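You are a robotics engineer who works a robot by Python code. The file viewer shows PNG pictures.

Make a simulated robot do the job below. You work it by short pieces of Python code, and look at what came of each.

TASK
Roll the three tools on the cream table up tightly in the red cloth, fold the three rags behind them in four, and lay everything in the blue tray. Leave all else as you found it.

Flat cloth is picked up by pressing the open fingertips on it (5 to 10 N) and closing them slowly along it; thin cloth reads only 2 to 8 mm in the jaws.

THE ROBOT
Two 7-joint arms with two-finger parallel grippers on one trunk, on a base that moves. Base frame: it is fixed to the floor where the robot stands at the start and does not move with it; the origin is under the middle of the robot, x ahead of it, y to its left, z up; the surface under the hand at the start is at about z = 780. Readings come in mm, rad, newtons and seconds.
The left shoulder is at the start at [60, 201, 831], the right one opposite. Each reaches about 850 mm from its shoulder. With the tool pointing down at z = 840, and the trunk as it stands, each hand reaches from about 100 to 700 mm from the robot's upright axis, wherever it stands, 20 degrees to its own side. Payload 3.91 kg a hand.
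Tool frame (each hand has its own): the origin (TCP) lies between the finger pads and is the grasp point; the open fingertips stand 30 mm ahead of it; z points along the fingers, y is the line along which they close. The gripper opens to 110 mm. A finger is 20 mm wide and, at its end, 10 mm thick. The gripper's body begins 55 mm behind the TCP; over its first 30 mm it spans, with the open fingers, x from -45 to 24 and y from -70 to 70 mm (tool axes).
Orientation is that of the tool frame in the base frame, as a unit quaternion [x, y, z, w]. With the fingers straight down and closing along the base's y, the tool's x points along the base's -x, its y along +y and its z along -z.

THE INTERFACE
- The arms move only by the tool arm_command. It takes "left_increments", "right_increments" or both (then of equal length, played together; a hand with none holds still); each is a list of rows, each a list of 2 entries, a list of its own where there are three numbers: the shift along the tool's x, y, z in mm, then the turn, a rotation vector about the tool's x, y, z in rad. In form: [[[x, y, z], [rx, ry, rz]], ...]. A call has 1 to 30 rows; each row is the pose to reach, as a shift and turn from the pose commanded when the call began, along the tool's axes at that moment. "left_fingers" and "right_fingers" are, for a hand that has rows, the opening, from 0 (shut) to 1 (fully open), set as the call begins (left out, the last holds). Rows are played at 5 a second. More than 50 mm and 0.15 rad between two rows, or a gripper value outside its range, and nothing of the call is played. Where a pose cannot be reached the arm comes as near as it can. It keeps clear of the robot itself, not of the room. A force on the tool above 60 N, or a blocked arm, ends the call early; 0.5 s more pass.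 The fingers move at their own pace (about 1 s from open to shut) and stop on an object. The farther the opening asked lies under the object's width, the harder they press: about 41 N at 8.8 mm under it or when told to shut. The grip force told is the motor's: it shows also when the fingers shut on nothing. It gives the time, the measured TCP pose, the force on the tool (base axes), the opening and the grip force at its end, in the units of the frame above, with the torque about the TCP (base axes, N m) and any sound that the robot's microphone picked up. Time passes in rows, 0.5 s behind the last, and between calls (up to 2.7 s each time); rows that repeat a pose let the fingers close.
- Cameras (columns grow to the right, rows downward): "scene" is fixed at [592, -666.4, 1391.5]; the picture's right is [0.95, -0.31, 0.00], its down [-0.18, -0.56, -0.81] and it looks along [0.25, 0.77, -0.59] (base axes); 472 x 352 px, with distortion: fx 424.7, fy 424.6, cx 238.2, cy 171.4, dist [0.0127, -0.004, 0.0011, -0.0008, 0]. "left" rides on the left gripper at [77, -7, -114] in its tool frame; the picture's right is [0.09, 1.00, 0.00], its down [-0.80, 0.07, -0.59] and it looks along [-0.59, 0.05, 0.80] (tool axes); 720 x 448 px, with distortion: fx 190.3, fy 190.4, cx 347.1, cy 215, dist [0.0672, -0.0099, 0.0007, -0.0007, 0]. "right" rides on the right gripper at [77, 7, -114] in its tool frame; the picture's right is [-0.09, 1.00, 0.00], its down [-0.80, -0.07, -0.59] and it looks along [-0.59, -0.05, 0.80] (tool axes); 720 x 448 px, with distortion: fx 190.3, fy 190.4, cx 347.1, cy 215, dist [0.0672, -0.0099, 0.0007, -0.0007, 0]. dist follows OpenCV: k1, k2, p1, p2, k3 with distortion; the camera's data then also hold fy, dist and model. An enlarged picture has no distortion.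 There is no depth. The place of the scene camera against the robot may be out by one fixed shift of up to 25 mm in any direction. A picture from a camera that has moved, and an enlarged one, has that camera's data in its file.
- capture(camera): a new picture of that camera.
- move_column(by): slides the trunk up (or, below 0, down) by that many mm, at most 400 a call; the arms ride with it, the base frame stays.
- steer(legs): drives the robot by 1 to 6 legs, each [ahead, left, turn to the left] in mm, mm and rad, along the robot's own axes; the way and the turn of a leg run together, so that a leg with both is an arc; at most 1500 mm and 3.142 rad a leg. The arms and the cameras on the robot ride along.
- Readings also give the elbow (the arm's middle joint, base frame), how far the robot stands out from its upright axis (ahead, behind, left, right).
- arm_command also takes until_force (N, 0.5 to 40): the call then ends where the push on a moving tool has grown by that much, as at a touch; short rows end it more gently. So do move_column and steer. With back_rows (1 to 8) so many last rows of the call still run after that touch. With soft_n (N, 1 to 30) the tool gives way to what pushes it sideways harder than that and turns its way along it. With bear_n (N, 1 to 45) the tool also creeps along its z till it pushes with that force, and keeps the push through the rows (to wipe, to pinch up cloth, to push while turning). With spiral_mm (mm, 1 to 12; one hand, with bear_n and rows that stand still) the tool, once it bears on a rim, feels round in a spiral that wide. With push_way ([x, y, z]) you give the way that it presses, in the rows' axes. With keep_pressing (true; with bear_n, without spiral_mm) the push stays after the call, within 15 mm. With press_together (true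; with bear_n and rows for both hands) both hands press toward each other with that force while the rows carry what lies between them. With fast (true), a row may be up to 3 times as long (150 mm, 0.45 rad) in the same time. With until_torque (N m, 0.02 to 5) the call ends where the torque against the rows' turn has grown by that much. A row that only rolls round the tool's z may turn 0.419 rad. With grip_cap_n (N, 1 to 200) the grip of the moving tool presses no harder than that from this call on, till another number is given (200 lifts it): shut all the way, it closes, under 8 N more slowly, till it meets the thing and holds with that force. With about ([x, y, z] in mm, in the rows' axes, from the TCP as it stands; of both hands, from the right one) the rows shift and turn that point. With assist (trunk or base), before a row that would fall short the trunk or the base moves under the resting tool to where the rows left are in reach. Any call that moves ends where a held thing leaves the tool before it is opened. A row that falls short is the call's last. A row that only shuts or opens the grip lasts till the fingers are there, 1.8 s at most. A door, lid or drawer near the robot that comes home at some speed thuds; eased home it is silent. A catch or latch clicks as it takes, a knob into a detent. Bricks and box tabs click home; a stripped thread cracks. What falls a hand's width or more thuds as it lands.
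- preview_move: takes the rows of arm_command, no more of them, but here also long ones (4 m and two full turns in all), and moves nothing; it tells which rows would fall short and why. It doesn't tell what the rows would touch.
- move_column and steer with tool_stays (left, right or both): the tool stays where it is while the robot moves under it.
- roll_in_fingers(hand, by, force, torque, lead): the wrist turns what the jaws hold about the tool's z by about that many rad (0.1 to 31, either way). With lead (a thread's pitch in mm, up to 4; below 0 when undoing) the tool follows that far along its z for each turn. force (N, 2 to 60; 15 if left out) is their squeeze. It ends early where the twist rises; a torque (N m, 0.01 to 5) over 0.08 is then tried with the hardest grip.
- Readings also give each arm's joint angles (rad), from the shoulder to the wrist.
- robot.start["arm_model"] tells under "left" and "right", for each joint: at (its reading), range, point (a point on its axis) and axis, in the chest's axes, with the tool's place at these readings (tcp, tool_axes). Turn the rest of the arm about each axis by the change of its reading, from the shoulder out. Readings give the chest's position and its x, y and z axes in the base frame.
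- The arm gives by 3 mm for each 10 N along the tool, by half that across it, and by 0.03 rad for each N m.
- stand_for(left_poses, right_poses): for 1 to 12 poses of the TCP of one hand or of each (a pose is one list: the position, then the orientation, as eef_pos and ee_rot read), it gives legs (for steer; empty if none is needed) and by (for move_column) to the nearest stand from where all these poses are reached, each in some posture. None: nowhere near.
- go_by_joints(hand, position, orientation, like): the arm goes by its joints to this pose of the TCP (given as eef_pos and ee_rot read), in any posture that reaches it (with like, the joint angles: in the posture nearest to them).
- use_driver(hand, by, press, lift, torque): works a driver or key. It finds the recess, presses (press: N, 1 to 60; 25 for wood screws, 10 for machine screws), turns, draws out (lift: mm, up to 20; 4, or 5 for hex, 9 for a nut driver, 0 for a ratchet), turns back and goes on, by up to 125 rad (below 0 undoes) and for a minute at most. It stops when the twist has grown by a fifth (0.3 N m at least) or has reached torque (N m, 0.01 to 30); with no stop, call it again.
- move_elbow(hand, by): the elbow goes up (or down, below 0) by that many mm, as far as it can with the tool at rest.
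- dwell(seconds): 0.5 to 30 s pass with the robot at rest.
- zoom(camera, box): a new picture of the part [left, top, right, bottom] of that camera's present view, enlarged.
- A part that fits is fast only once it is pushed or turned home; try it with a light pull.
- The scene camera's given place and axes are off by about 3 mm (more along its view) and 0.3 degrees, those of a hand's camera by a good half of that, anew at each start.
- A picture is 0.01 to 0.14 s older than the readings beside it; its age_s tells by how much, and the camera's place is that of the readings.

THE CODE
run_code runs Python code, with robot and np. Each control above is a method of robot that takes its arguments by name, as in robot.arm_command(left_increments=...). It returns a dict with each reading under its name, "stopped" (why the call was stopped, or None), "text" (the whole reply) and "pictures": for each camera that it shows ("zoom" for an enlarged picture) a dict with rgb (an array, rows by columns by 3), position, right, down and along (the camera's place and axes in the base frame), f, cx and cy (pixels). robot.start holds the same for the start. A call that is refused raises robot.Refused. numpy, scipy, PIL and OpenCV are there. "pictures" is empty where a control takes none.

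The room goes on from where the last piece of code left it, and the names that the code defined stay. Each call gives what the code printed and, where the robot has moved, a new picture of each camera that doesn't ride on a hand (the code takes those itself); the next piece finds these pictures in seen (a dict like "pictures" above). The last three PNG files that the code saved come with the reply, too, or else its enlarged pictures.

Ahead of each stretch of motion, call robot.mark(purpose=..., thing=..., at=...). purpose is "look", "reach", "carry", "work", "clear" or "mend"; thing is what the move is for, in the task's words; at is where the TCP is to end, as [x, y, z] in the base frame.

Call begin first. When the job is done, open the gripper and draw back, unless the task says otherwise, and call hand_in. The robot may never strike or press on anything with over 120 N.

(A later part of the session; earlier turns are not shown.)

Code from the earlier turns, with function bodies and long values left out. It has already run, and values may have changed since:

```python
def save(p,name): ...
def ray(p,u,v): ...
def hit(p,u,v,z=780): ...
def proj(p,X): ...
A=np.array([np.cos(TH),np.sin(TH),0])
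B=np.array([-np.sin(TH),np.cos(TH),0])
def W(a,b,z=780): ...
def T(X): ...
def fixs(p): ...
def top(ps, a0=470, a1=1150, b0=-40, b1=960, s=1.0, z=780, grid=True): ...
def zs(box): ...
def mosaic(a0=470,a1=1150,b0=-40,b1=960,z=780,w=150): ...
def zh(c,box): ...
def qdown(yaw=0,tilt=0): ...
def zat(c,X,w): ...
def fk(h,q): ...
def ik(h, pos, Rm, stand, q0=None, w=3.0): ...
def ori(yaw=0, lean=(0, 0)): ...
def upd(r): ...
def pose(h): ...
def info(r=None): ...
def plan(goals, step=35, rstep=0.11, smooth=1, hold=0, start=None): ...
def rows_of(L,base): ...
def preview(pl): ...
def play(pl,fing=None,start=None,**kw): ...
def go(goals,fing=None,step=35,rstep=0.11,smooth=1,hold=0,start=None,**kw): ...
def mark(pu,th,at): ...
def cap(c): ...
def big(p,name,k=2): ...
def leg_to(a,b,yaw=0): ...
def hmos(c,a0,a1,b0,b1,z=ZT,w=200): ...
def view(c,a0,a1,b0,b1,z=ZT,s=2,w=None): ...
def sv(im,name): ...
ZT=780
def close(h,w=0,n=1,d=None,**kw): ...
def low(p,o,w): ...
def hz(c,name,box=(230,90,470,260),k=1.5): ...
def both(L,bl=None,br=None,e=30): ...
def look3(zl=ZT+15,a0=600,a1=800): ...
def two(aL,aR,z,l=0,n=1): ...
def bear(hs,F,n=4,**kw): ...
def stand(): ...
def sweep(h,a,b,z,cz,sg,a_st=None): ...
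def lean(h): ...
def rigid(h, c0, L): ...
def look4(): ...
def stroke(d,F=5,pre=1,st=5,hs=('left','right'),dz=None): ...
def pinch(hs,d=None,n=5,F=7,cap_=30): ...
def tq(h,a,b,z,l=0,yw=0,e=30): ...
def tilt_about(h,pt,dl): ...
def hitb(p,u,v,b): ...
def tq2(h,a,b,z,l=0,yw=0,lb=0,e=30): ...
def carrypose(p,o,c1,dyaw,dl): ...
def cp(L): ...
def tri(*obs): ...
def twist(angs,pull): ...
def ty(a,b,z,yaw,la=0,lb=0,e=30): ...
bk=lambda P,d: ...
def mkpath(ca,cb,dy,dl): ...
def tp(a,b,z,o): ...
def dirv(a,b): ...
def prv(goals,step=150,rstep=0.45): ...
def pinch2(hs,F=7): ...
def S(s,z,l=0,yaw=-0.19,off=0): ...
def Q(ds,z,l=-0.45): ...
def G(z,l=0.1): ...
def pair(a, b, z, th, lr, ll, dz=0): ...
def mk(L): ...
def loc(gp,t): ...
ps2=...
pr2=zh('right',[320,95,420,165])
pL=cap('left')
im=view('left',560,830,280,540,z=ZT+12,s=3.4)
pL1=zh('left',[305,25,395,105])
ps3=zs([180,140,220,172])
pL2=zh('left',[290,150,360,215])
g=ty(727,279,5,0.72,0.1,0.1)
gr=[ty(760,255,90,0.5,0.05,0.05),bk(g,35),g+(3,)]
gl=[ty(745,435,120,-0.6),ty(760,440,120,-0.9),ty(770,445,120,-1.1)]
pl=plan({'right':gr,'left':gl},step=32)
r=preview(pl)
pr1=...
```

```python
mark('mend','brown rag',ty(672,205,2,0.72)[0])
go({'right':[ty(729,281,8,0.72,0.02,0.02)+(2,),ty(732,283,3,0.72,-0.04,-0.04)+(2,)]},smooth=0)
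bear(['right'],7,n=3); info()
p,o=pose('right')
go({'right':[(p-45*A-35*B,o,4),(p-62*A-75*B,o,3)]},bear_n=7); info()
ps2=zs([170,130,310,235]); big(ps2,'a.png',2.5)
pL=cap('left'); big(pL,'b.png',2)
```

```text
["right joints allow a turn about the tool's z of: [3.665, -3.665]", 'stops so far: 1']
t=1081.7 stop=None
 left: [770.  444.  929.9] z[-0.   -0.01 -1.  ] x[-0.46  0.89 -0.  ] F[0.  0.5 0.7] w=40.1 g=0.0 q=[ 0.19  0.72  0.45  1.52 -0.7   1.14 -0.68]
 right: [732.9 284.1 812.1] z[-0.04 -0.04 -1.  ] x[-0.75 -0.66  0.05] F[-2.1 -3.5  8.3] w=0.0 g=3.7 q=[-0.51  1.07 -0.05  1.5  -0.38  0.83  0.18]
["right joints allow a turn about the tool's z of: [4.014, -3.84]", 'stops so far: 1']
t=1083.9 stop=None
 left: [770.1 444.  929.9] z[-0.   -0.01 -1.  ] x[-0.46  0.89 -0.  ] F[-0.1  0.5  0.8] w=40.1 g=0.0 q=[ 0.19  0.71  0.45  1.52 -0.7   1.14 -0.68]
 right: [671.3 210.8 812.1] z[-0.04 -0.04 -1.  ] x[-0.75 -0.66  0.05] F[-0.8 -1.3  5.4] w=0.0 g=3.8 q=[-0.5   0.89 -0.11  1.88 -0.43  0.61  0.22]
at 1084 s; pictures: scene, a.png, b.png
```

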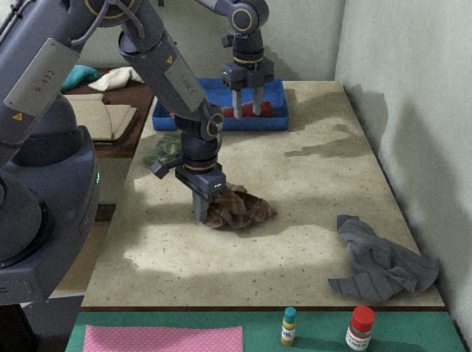

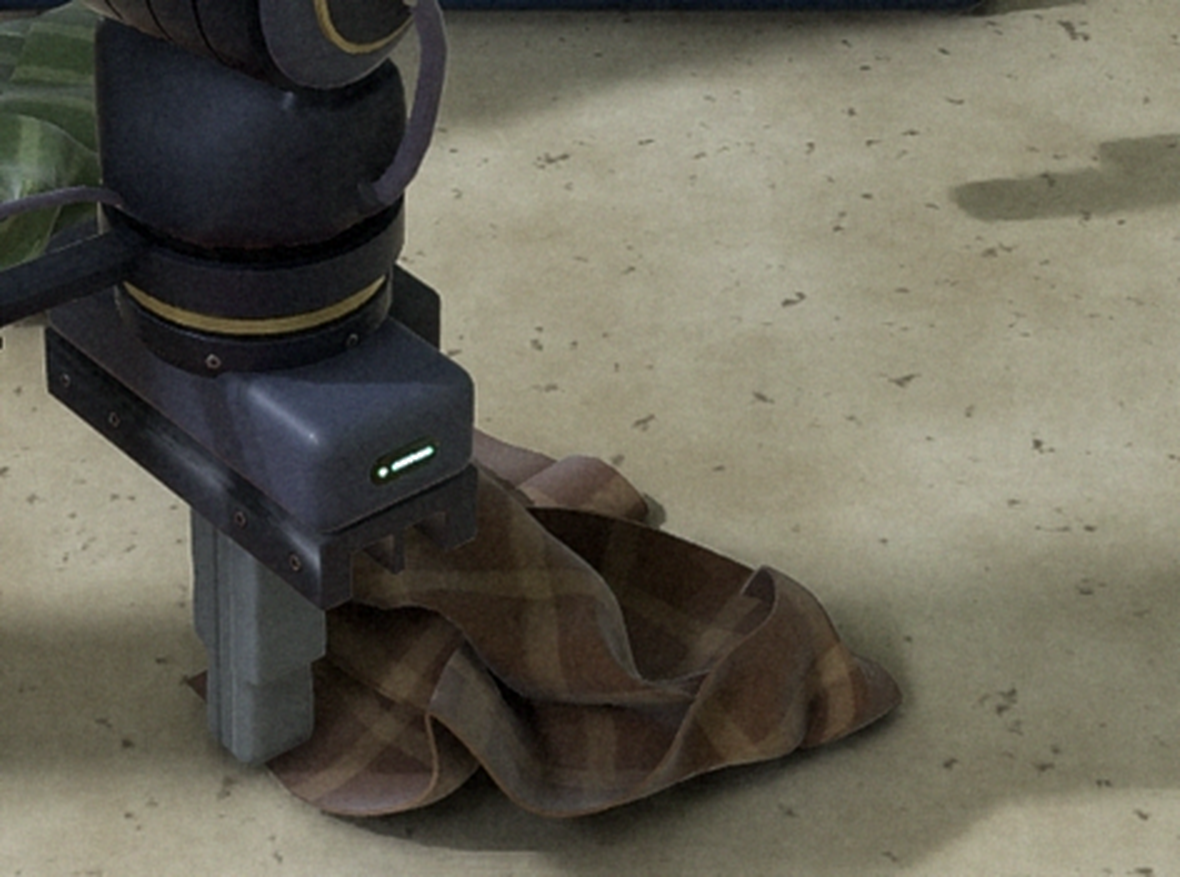

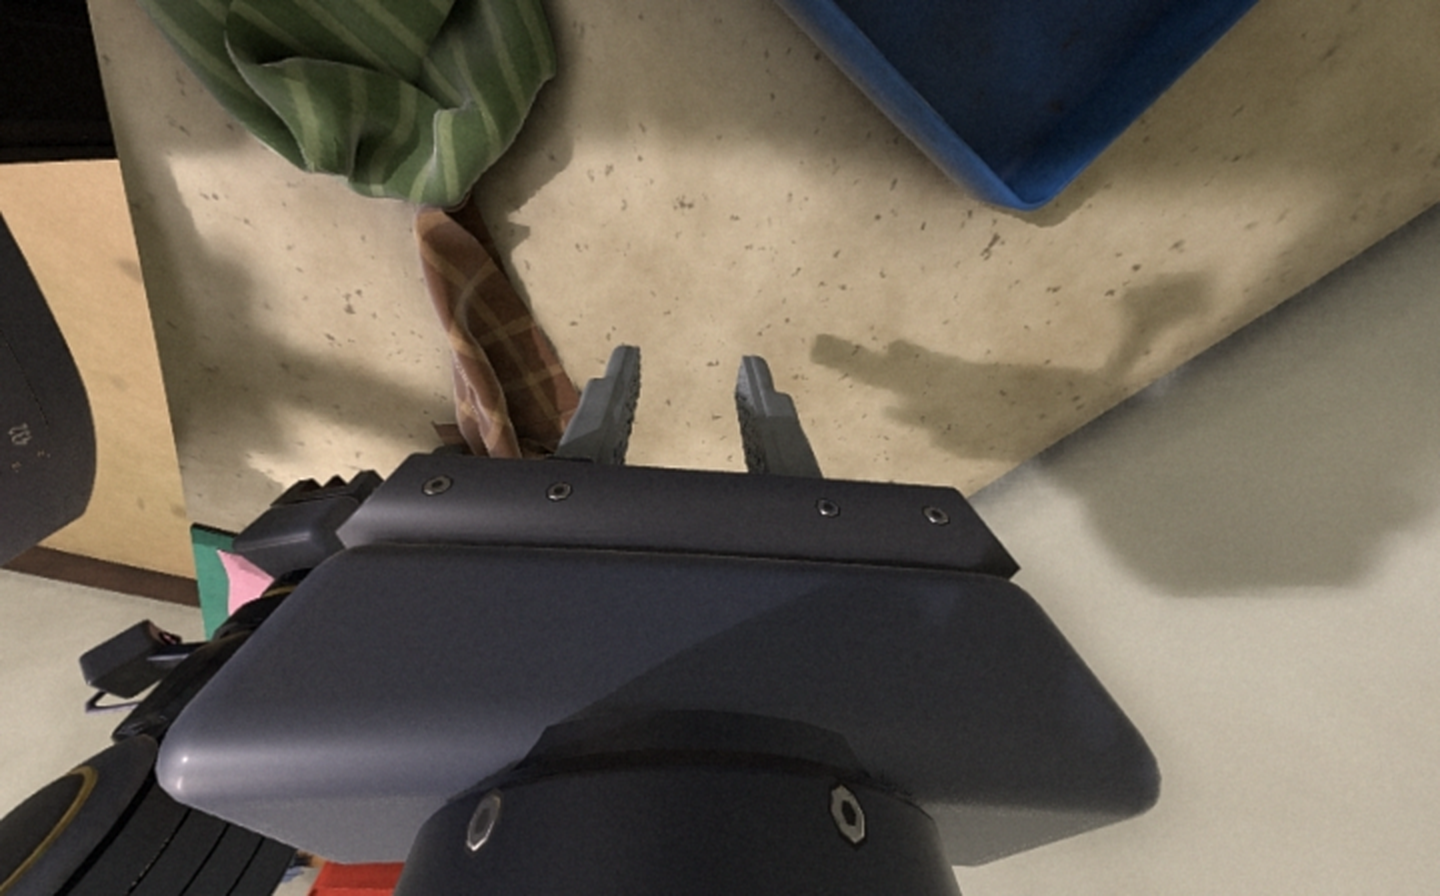

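```python
ps3=zs([215,170,265,208]); big(ps3,'a.png',2.5)
pL2=zh('left',[230,160,330,235]); big(pL2,'b.png',2)
for uv in[(585,458),(645,495),(556,458),(520,490)]:
    print(uv,[T(hit(ps2,uv[0]/2.5,uv[1]/2.5,ZT+z)).round(0)[:2] for z in(2,12)])
```

```text
(585, 458) [array([753., 325.]), array([753., 312.])]
(645, 495) [array([769., 308.]), array([769., 296.])]
(556, 458) [array([745., 325.]), array([745., 312.])]
(520, 490) [array([735., 311.]), array([735., 298.])]
at 1084 s; pictures: a.png, b.png
```

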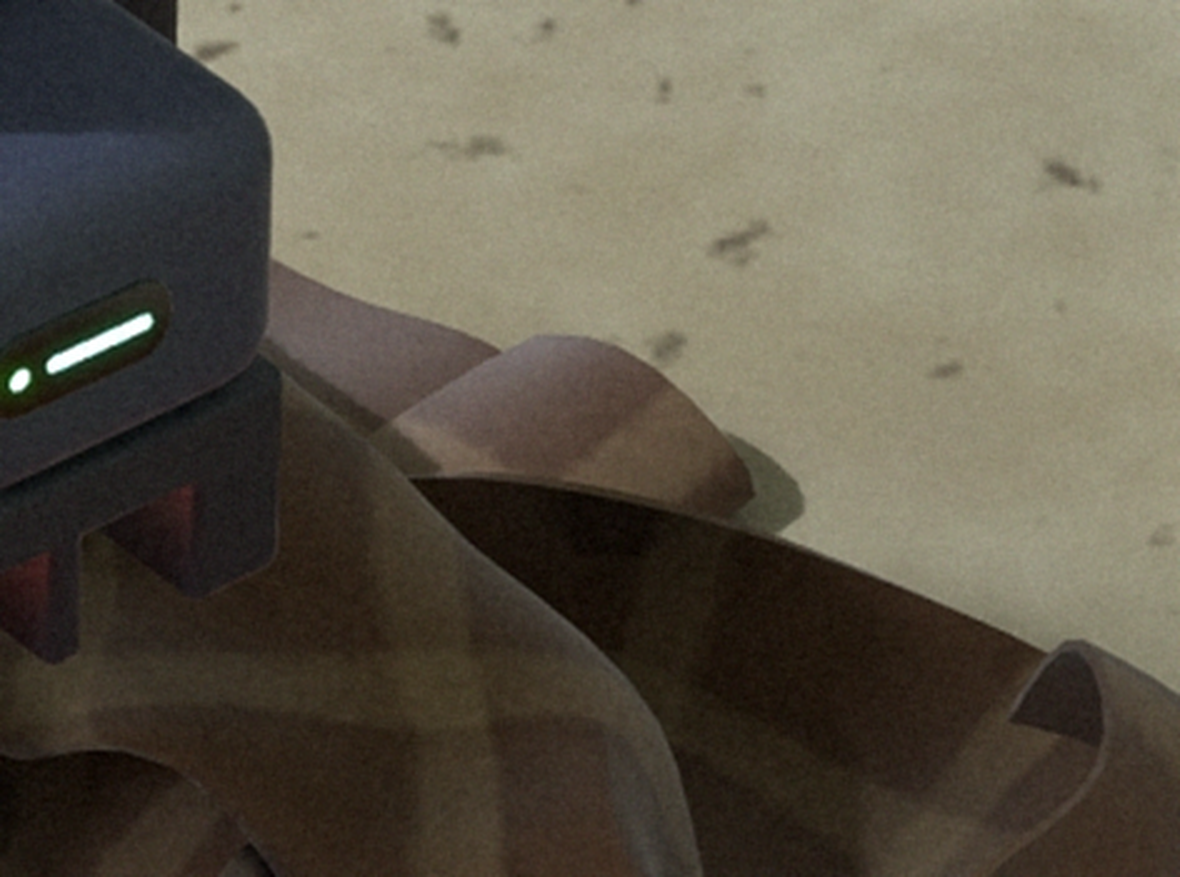

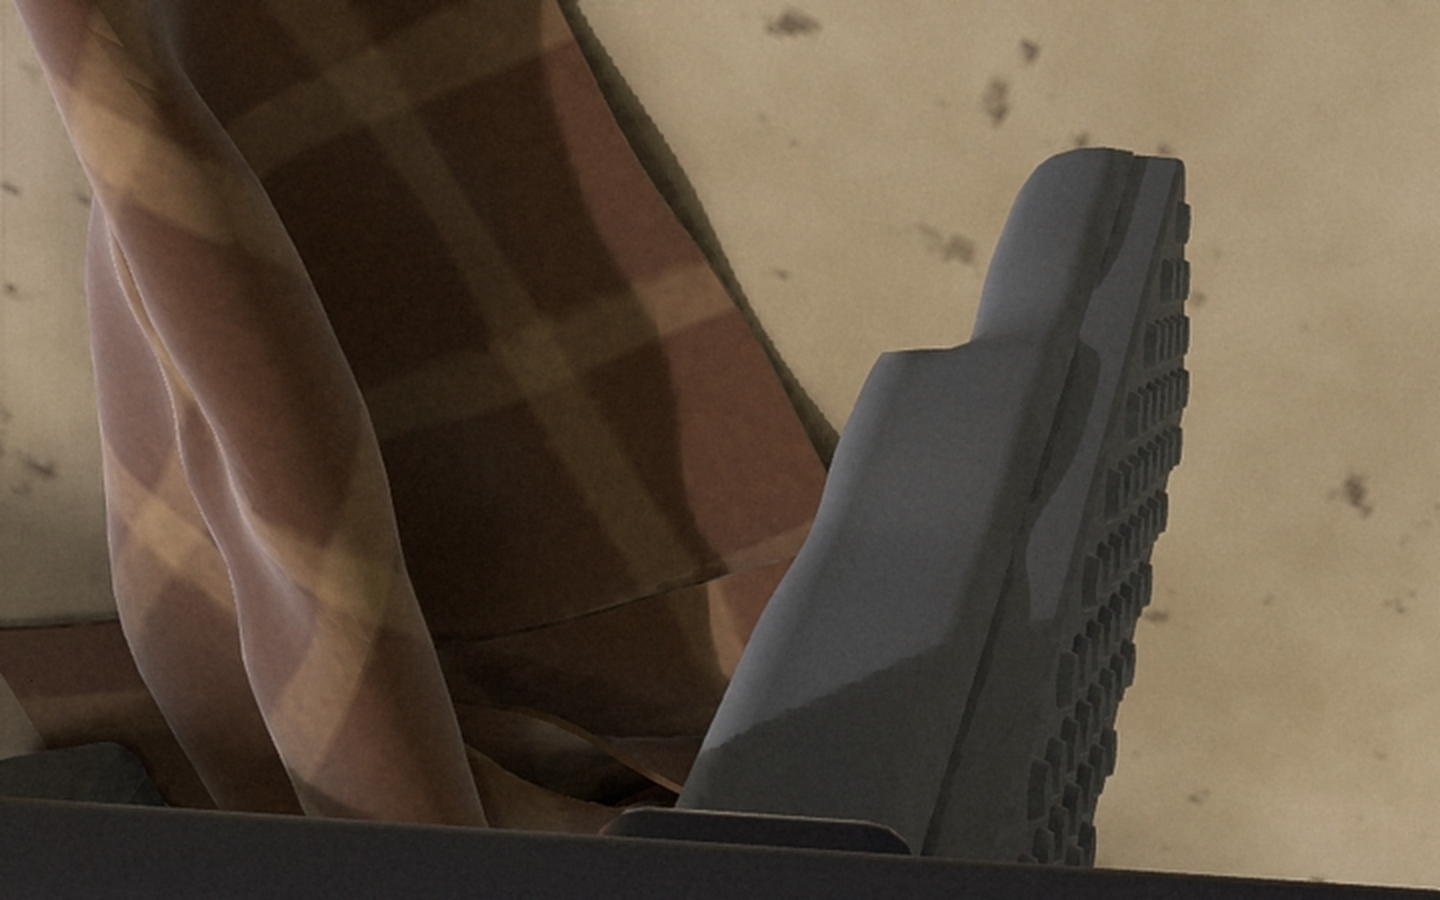

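```python
g=ty(751,303,4,-2.26,-0.1,-0.12)
gl=[ty(770,360,85,-1.8,-0.05,-0.06),bk(g,36)]
pl=plan({'left':gl},step=32,rstep=0.13)
r=preview(pl)
if 'every row' in r['text']:
    mark('mend','brown rag',g[0]); play(pl,fing={'left':44}); info()
    pL2=zh('left',[270,110,430,230]); big(pL2,'b.png',2)
    im=view('left',690,810,250,370,z=ZT+8,s=6); sv(im,'a.png')
```

```text
preview: every row is in reach
["left joints allow a turn about the tool's z of: [1.571, -2.967]", 'stops so far: 1']
t=1087.0 stop=None
 left: [757.5 310.9 848.6] z[-0.1  -0.12 -0.99] x[ 0.63  0.76 -0.15] F[0.2 0.8 1. ] w=44.1 g=0.1 q=[ 0.14  1.04  0.65  1.52 -0.87  1.11 -1.52]
 right: [671.3 210.4 812.1] z[-0.04 -0.04 -1.  ] x[-0.75 -0.66  0.05] F[-1.  -1.7  5.2] w=0.0 g=3.7 q=[-0.5   0.9  -0.11  1.88 -0.43  0.61  0.22]
at 1087 s; pictures: scene, b.png, a.png
```

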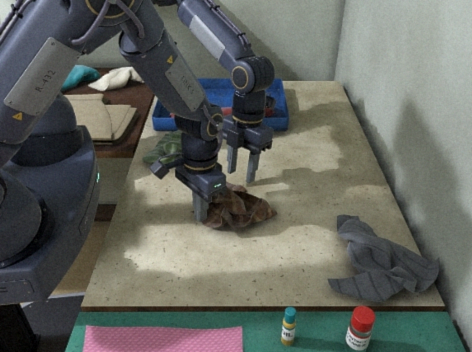

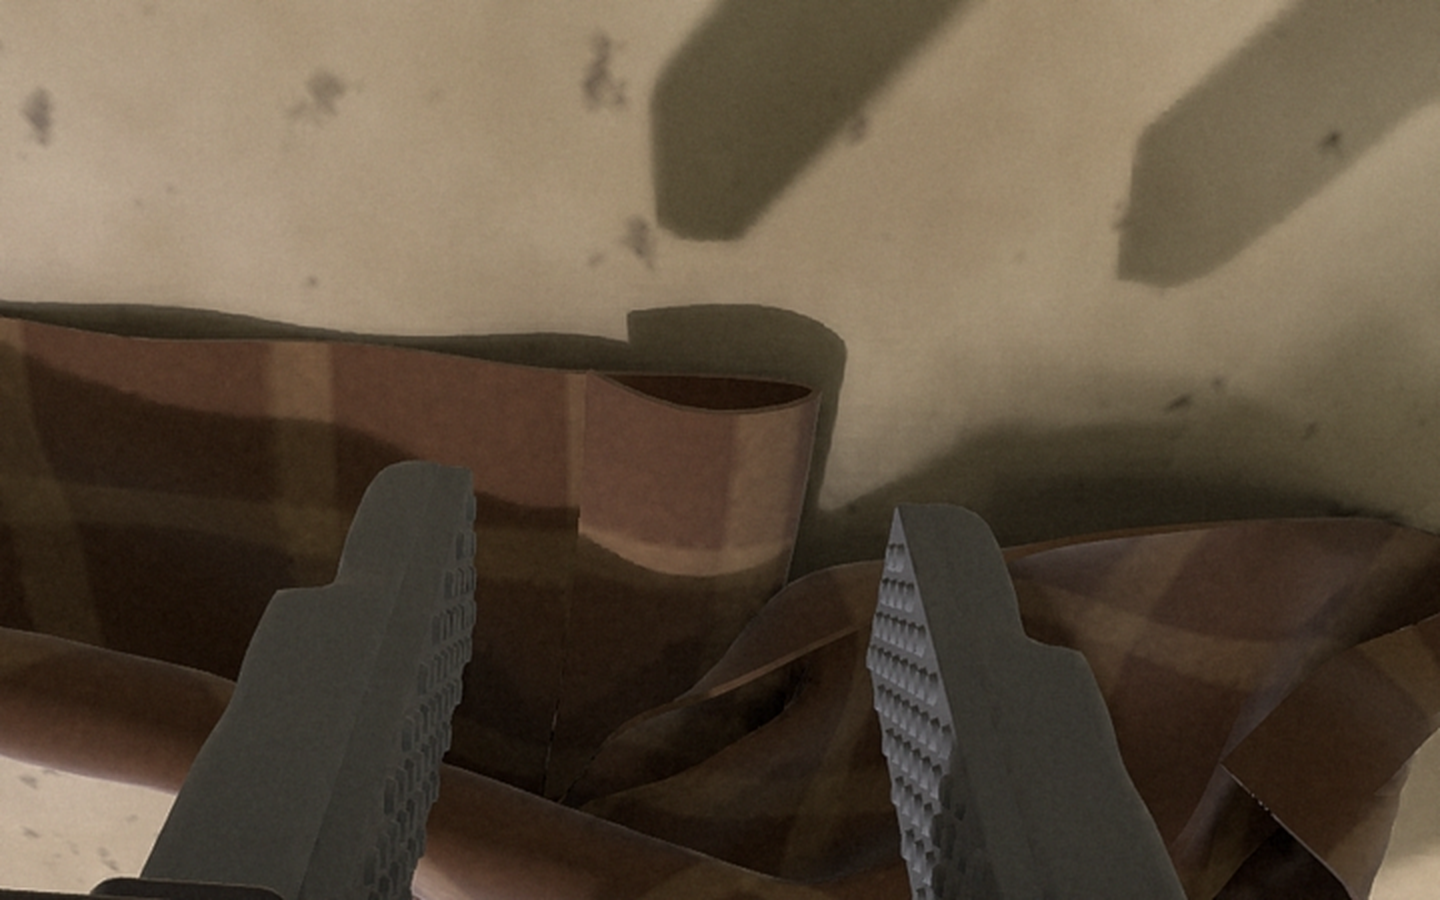

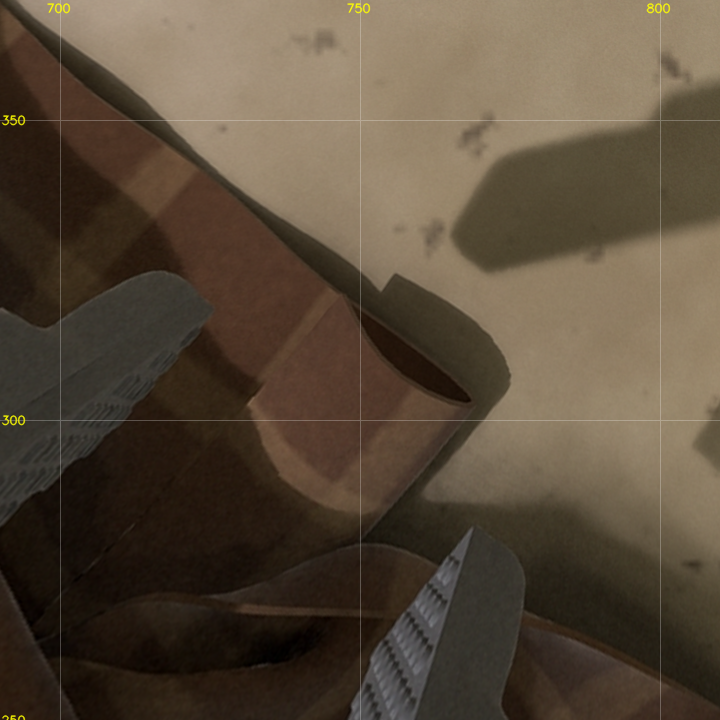

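```python
g=ty(729,317,4,-2.3,0,0)
mark('mend','brown rag',ty(835,415,2,-2.3)[0])
go({'left':[bk(g,22)+(3,),g+(2,)]},fing={'left':0})
bear(['left'],8,n=3); info()
pl_,ol=pose('left'); pr_,or_=pose('right')
oL=ori(-1.9); 
gl=[(W(780,380,pl_[2]),ori(-2.05),5),(W(828,418,pl_[2]),oL,4)]
gr=[(W(660,200,pr_[2]),ori(0.45,(-0.03,-0.03)),5),(W(648,188,pr_[2]),ori(0.25,(-0.02,-0.02)),4)]
pl=plan({'left':gl,'right':gr})
r=preview(pl)
if 'every row' in r['text']:
    play(pl,bear_n=8); info()
    ps2=zs([150,110,330,245]); big(ps2,'a.png',2.5)
    pL=cap('left'); big(pL,'b.png',2)
    pR=cap('right'); big(pR,'c.png',2)
```

```text
["left joints allow a turn about the tool's z of: [1.745, -2.793]", 'stops so far: 1']
t=1090.0 stop=None
 left: [728.6 316.9 812.3] z[-0.  0. -1.] x[ 0.67  0.74 -0.  ] F[-0.2  0.2 10.4] w=0.0 g=6.8 q=[ 0.09  1.02  0.55  1.7  -1.07  0.96 -1.33]
 right: [671.1 210.3 812.1] z[-0.04 -0.04 -1.  ] x[-0.75 -0.66  0.05] F[-0.4 -2.   5. ] w=0.0 g=3.7 q=[-0.5   0.9  -0.11  1.88 -0.43  0.61  0.22]
preview: every row is in reach
["left joints allow a turn about the tool's z of: [1.745, -5.411]", "right joints allow a turn about the tool's z of: [3.665, -4.363]", 'stops so far: 1']
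t=1092.8 stop=None
 left: [828.3 417.4 811.7] z[ 0. -0. -1.] x[ 0.32  0.95 -0.  ] F[-0.6 -0.4  6.3] w=0.0 g=6.5 q=[ 0.2   1.09  0.5   1.3  -0.94  1.07 -1.38]
 right: [648.9 188.6 811.8] z[-0.02 -0.02 -1.  ] x[-0.97 -0.24  0.02] F[-0.7 -2.4  7.8] w=0.0 g=4.1 q=[-0.61  0.86 -0.26  2.01 -0.3   0.48  0.58]
at 1093 s; pictures: scene, a.png, b.png, c.png
```

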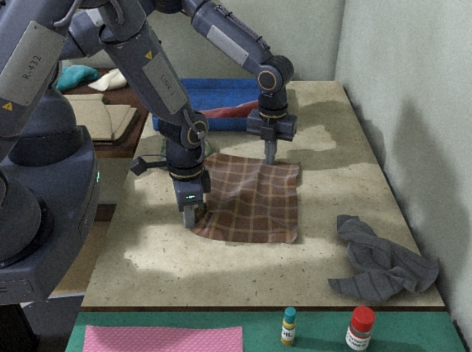

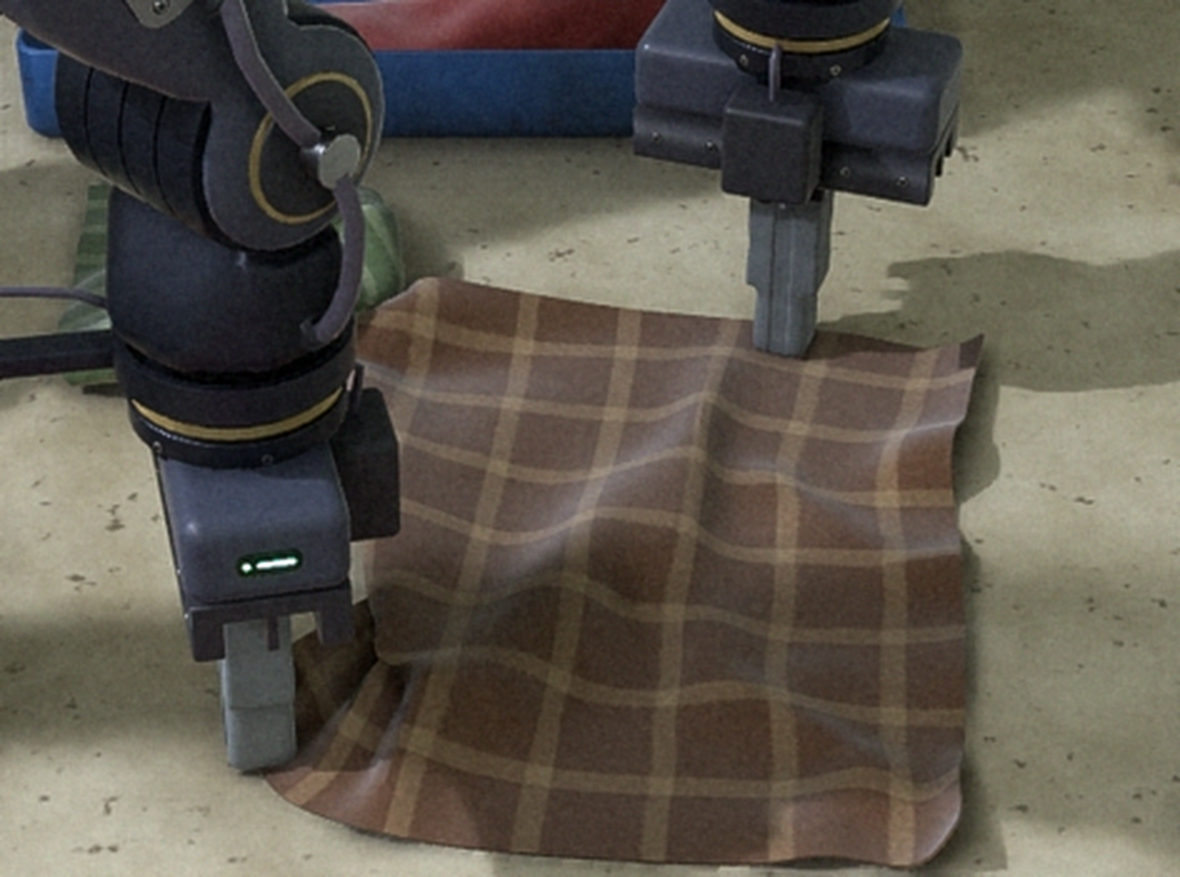

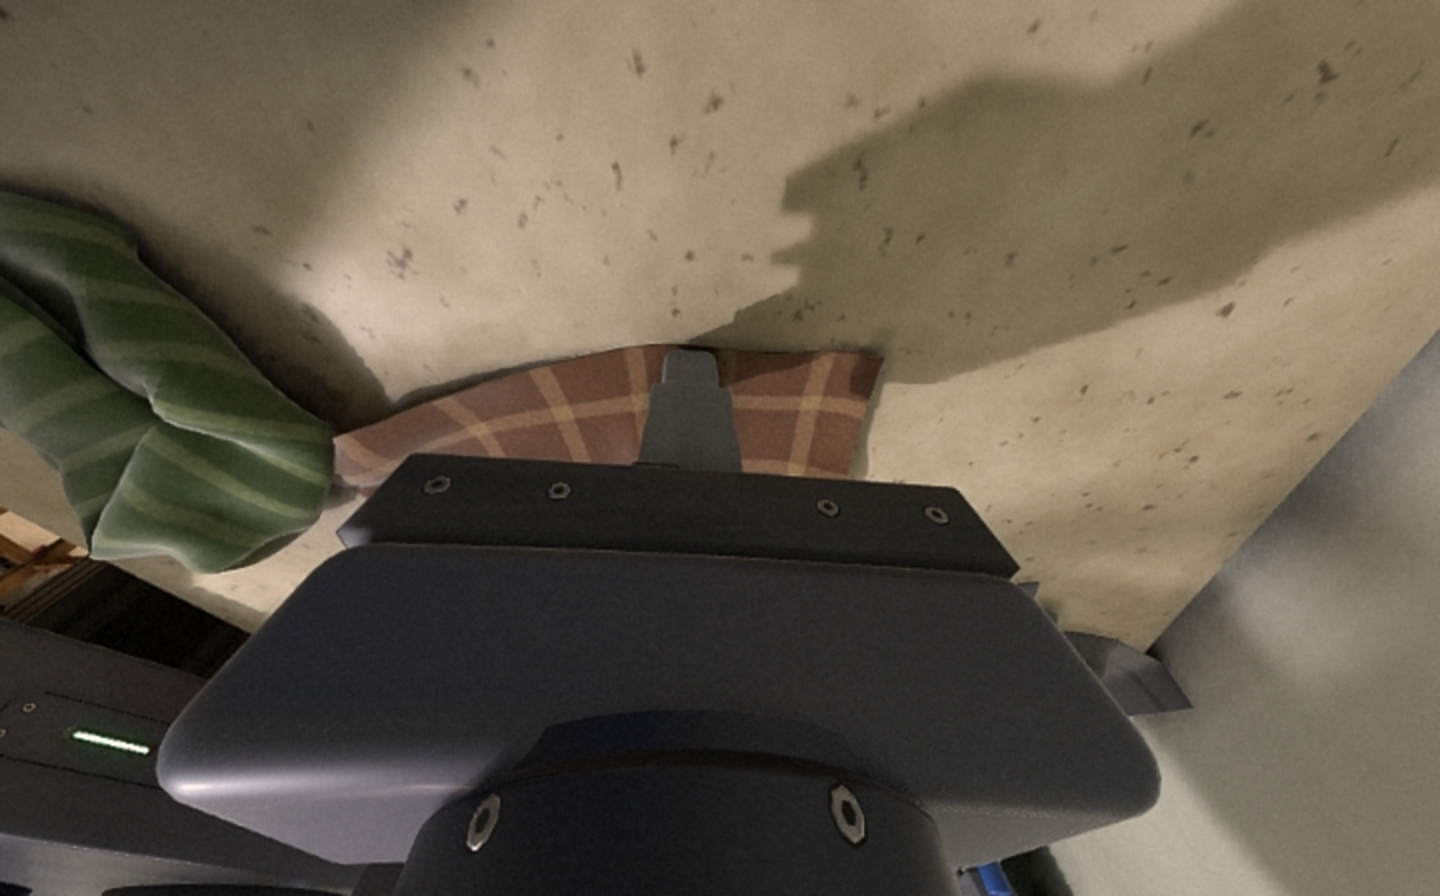

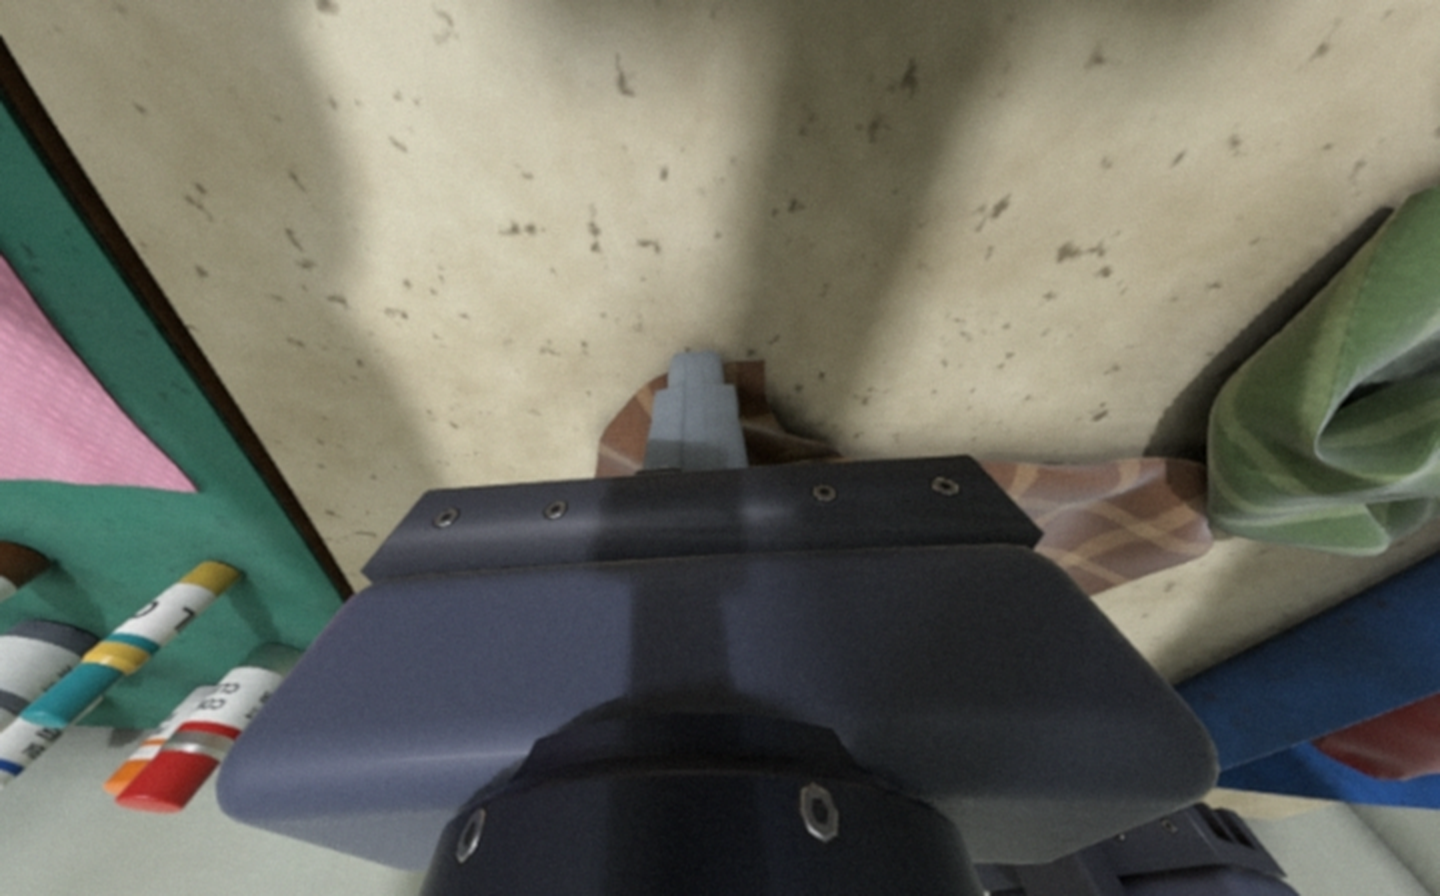

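```python
for uv in[(930,862),(982,337),(420,280),(400,840),(700,862)]:
    print(uv,[T(hit(ps2,uv[0]/2.5,uv[1]/2.5,ZT+z)).round(0)[:2] for z in(2,12)])
pr_,or_=pose('right')
gr=[(W(650,165,pr_[2]),ori(0.85,(-0.02,-0.02)),5),(W(660,143,pr_[2]),ori(1.45,(0,-0.03)),5)]
pl=plan({'right':gr},rstep=0.14)
r=preview(pl)
if 'every row' in r['text']:
    mark('mend','brown rag',gr[-1][0]); play(pl,bear_n=7); info()
    ps2=zs([150,110,330,260]); big(ps2,'a.png',2.5)
```

```text
(930, 862) [array([857., 138.]), array([855., 129.])]
(982, 337) [array([906., 419.]), array([903., 405.])]
(420, 280) [array([687., 459.]), array([688., 444.])]
(400, 840) [array([695., 148.]), array([696., 138.])]
(700, 862) [array([787., 138.]), array([786., 129.])]
preview: every row is in reach
["right joints allow a turn about the tool's z of: [5.061, -2.967]", 'stops so far: 1']
t=1095.7 stop=None
 left: [828.3 417.4 811.7] z[ 0. -0. -1.] x[ 0.32  0.95 -0.  ] F[-0.6 -0.3  7. ] w=0.0 g=6.8 q=[ 0.2   1.09  0.5   1.3  -0.94  1.07 -1.38]
 right: [659.1 142.3 811.8] z[-0.01 -0.03 -1.  ] x[-0.12 -0.99  0.03] F[-0.5  0.9  7. ] w=0.0 g=4.0 q=[-0.29  0.78 -0.02  2.07 -0.73  0.53 -0.38]
at 1096 s; pictures: scene, a.png
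```

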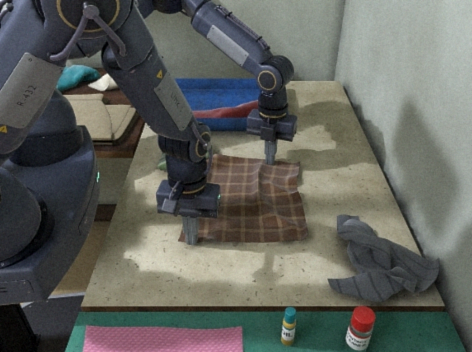

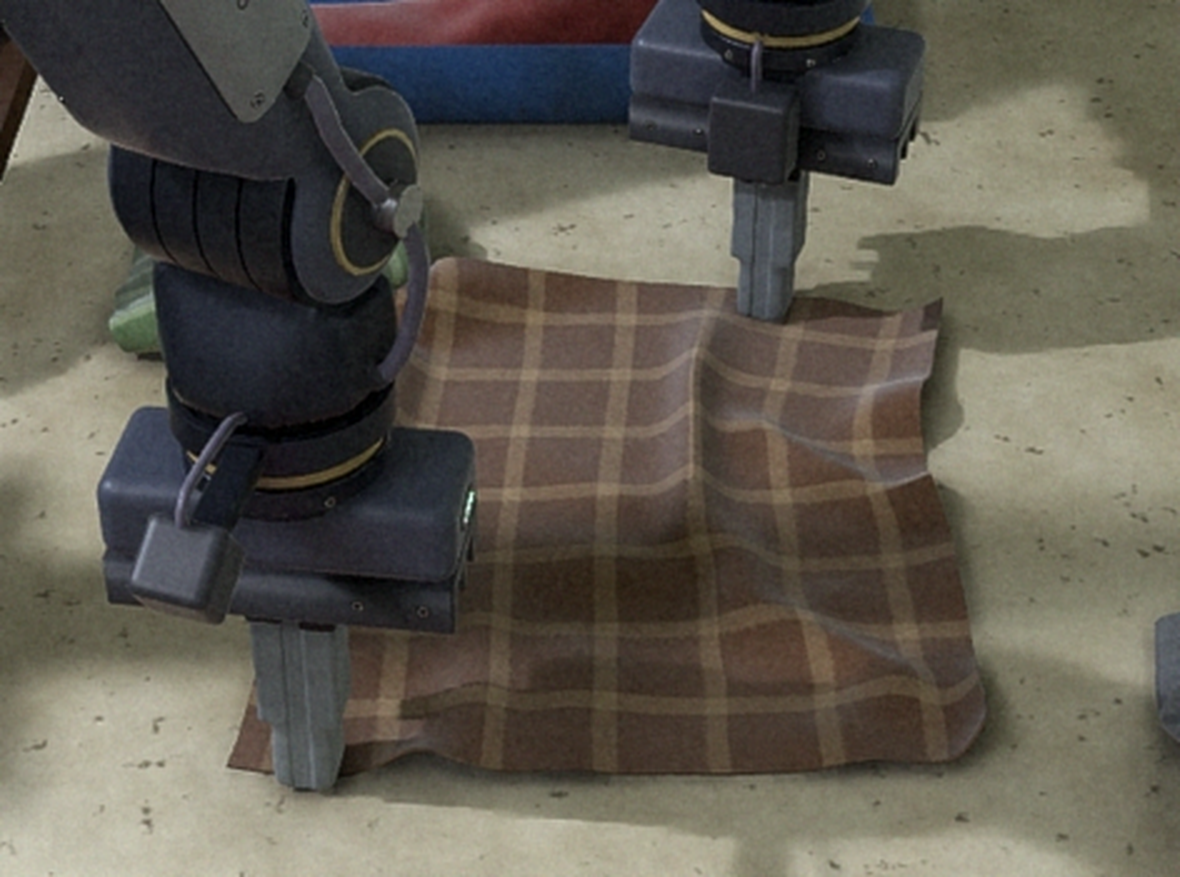

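```python
gl=[ty(826,420,45,-1.9),ty(770,430,100,-1.6),ty(700,420,125,-1.3)]
gr=[ty(662,142,45,1.45),ty(760,135,100,1.6),ty(850,135,110,1.9)]
pl=plan({'left':gl,'right':gr},step=35)
r=preview(pl)
if 'every row' in r['text']:
    mark('mend','brown rag',gr[-1][0]); play(pl); info()
    im=view('scene',480,960,100,560,z=ZT+3,s=2.2); sv(im,'a.png')
    pL=cap('left'); big(pL,'b.png',2)
    pR=cap('right'); big(pR,'c.png',2)
```

```text
preview: every row is in reach
["left joints allow a turn about the tool's z of: [2.443, -5.236]", "right joints allow a turn about the tool's z of: [5.236, -1.92]", 'stops so far: 1']
t=1099.1 stop=None
 left: [699.9 421.9 931.3] z[ 0.  0. -1.] x[-0.27  0.96  0.  ] F[0.1 0.4 0.9] w=0.0 g=7.0 q=[ 0.22  0.57  0.52  1.82 -0.72  1.04 -0.74]
 right: [849.6 134.9 917.2] z[-0. -0. -1.] x[ 0.33 -0.95  0.  ] F[0.  0.2 0.4] w=0.0 g=3.7 q=[-0.04  0.85  0.24  1.32 -0.58  1.14 -1.29]
at 1099 s; pictures: scene, a.png, b.png, c.png
```

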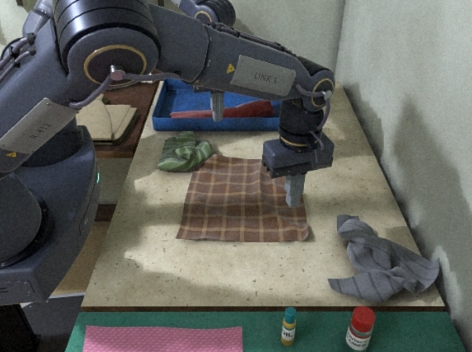

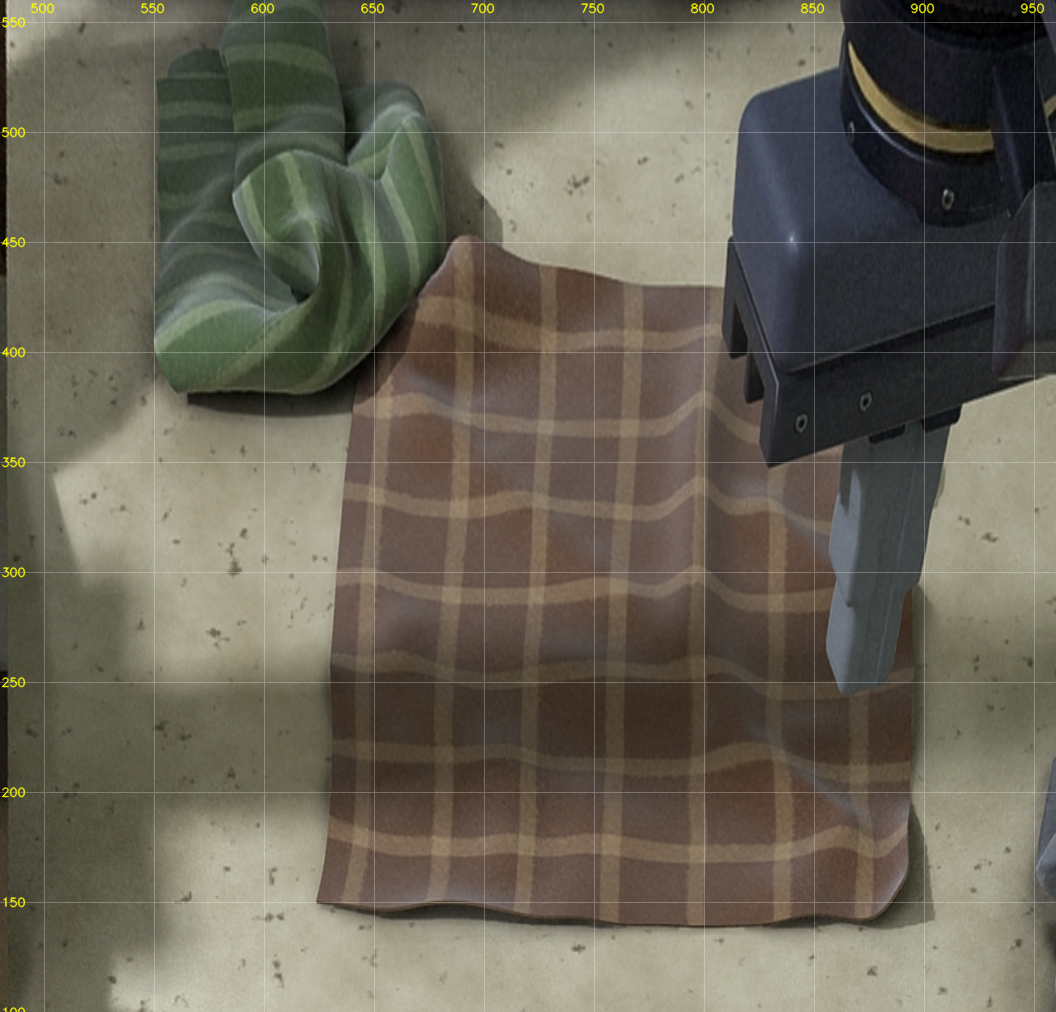

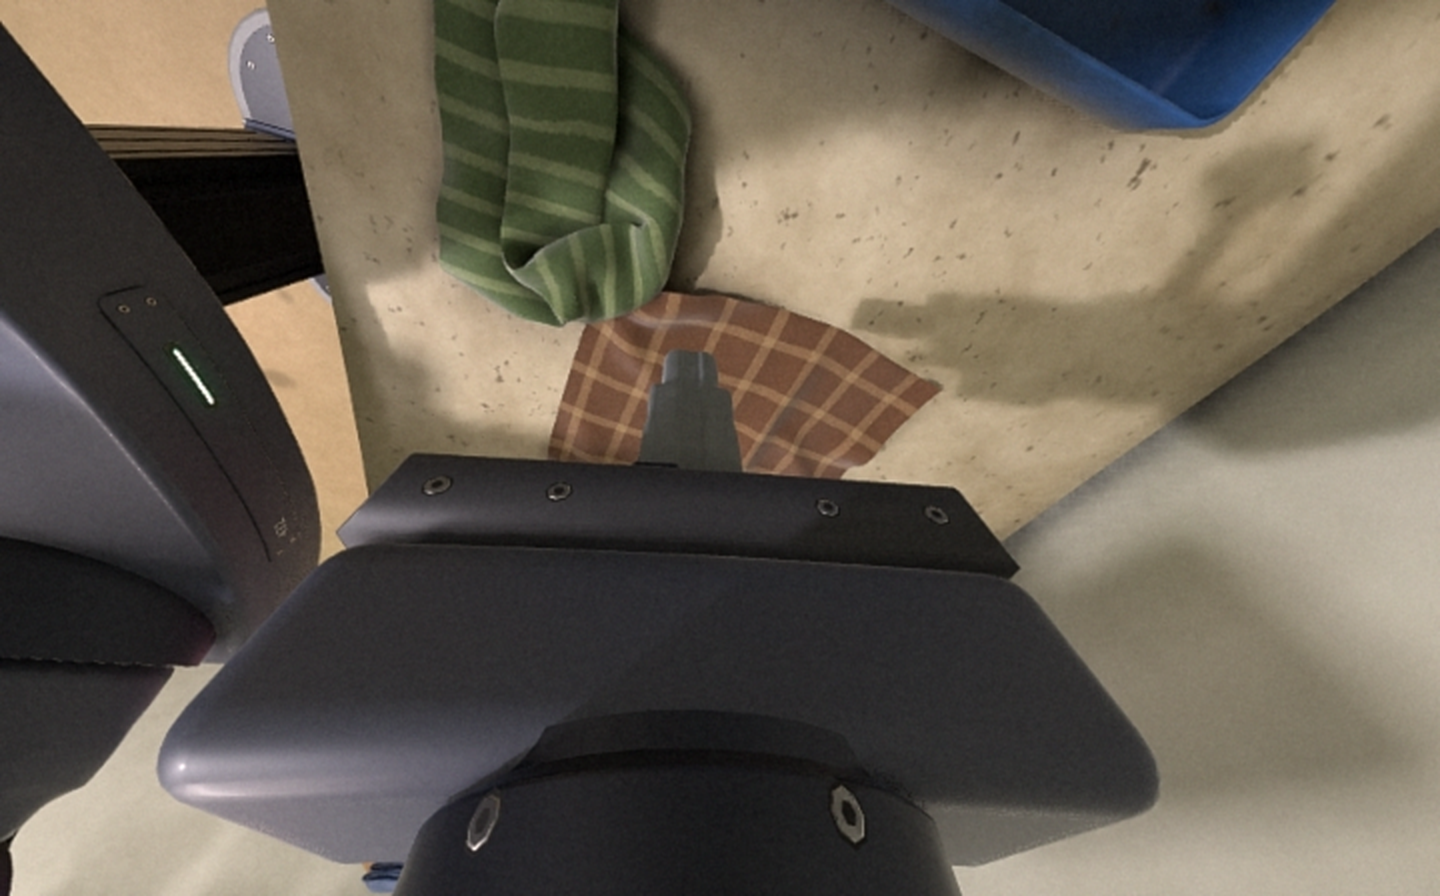

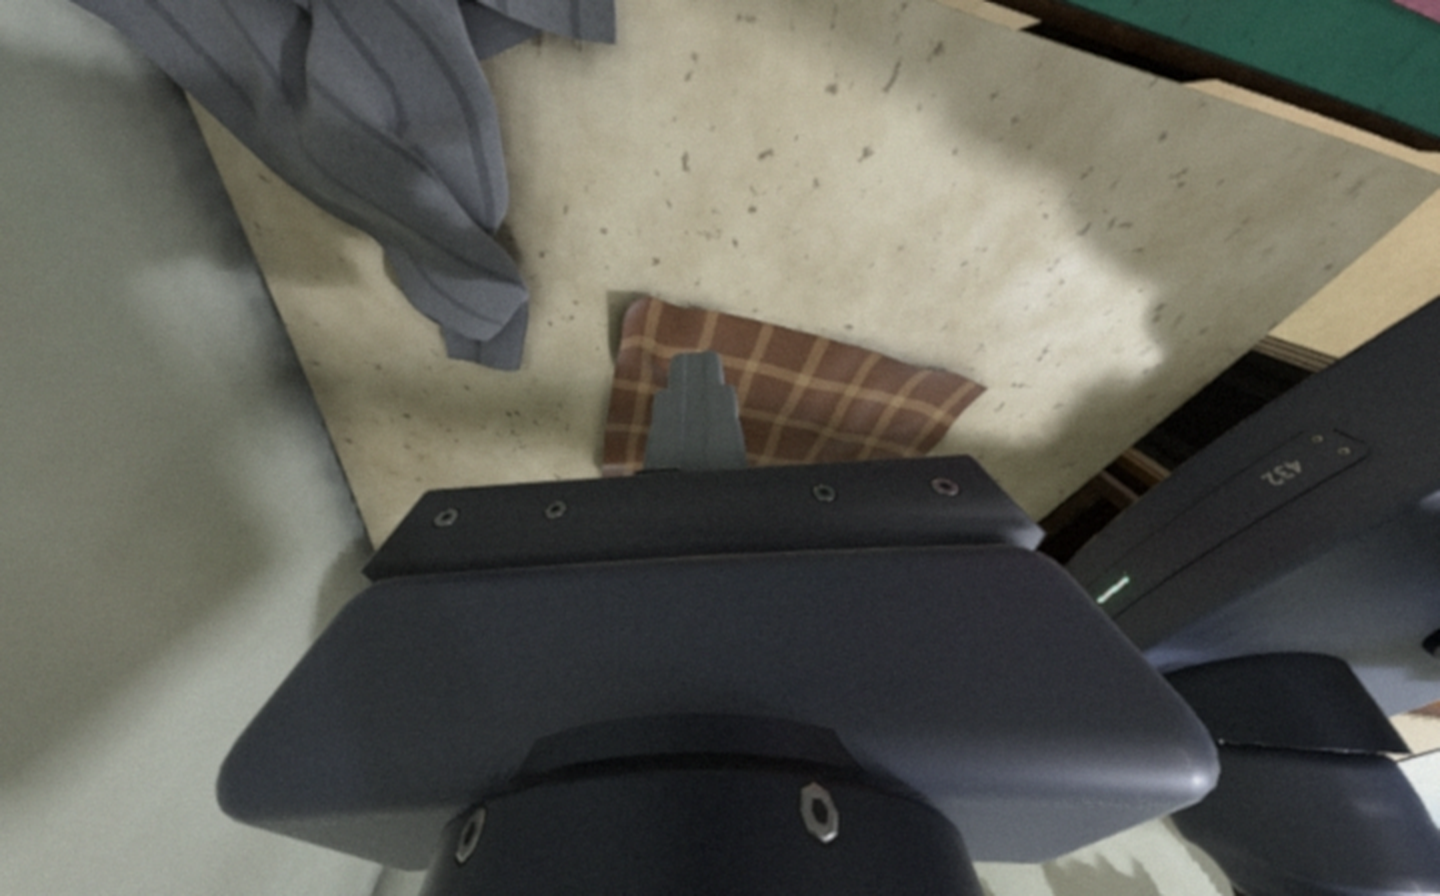

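```python
ps3=zs([150,122,230,182]); big(ps3,'a.png',2.5)
pL2=zh('left',[205,20,385,180]); big(pL2,'b.png',2)
im=view('left',520,740,350,560,z=ZT+20,s=4); sv(im,'c.png')
```

```text
at 1099 s; pictures: a.png, b.png, c.png
```

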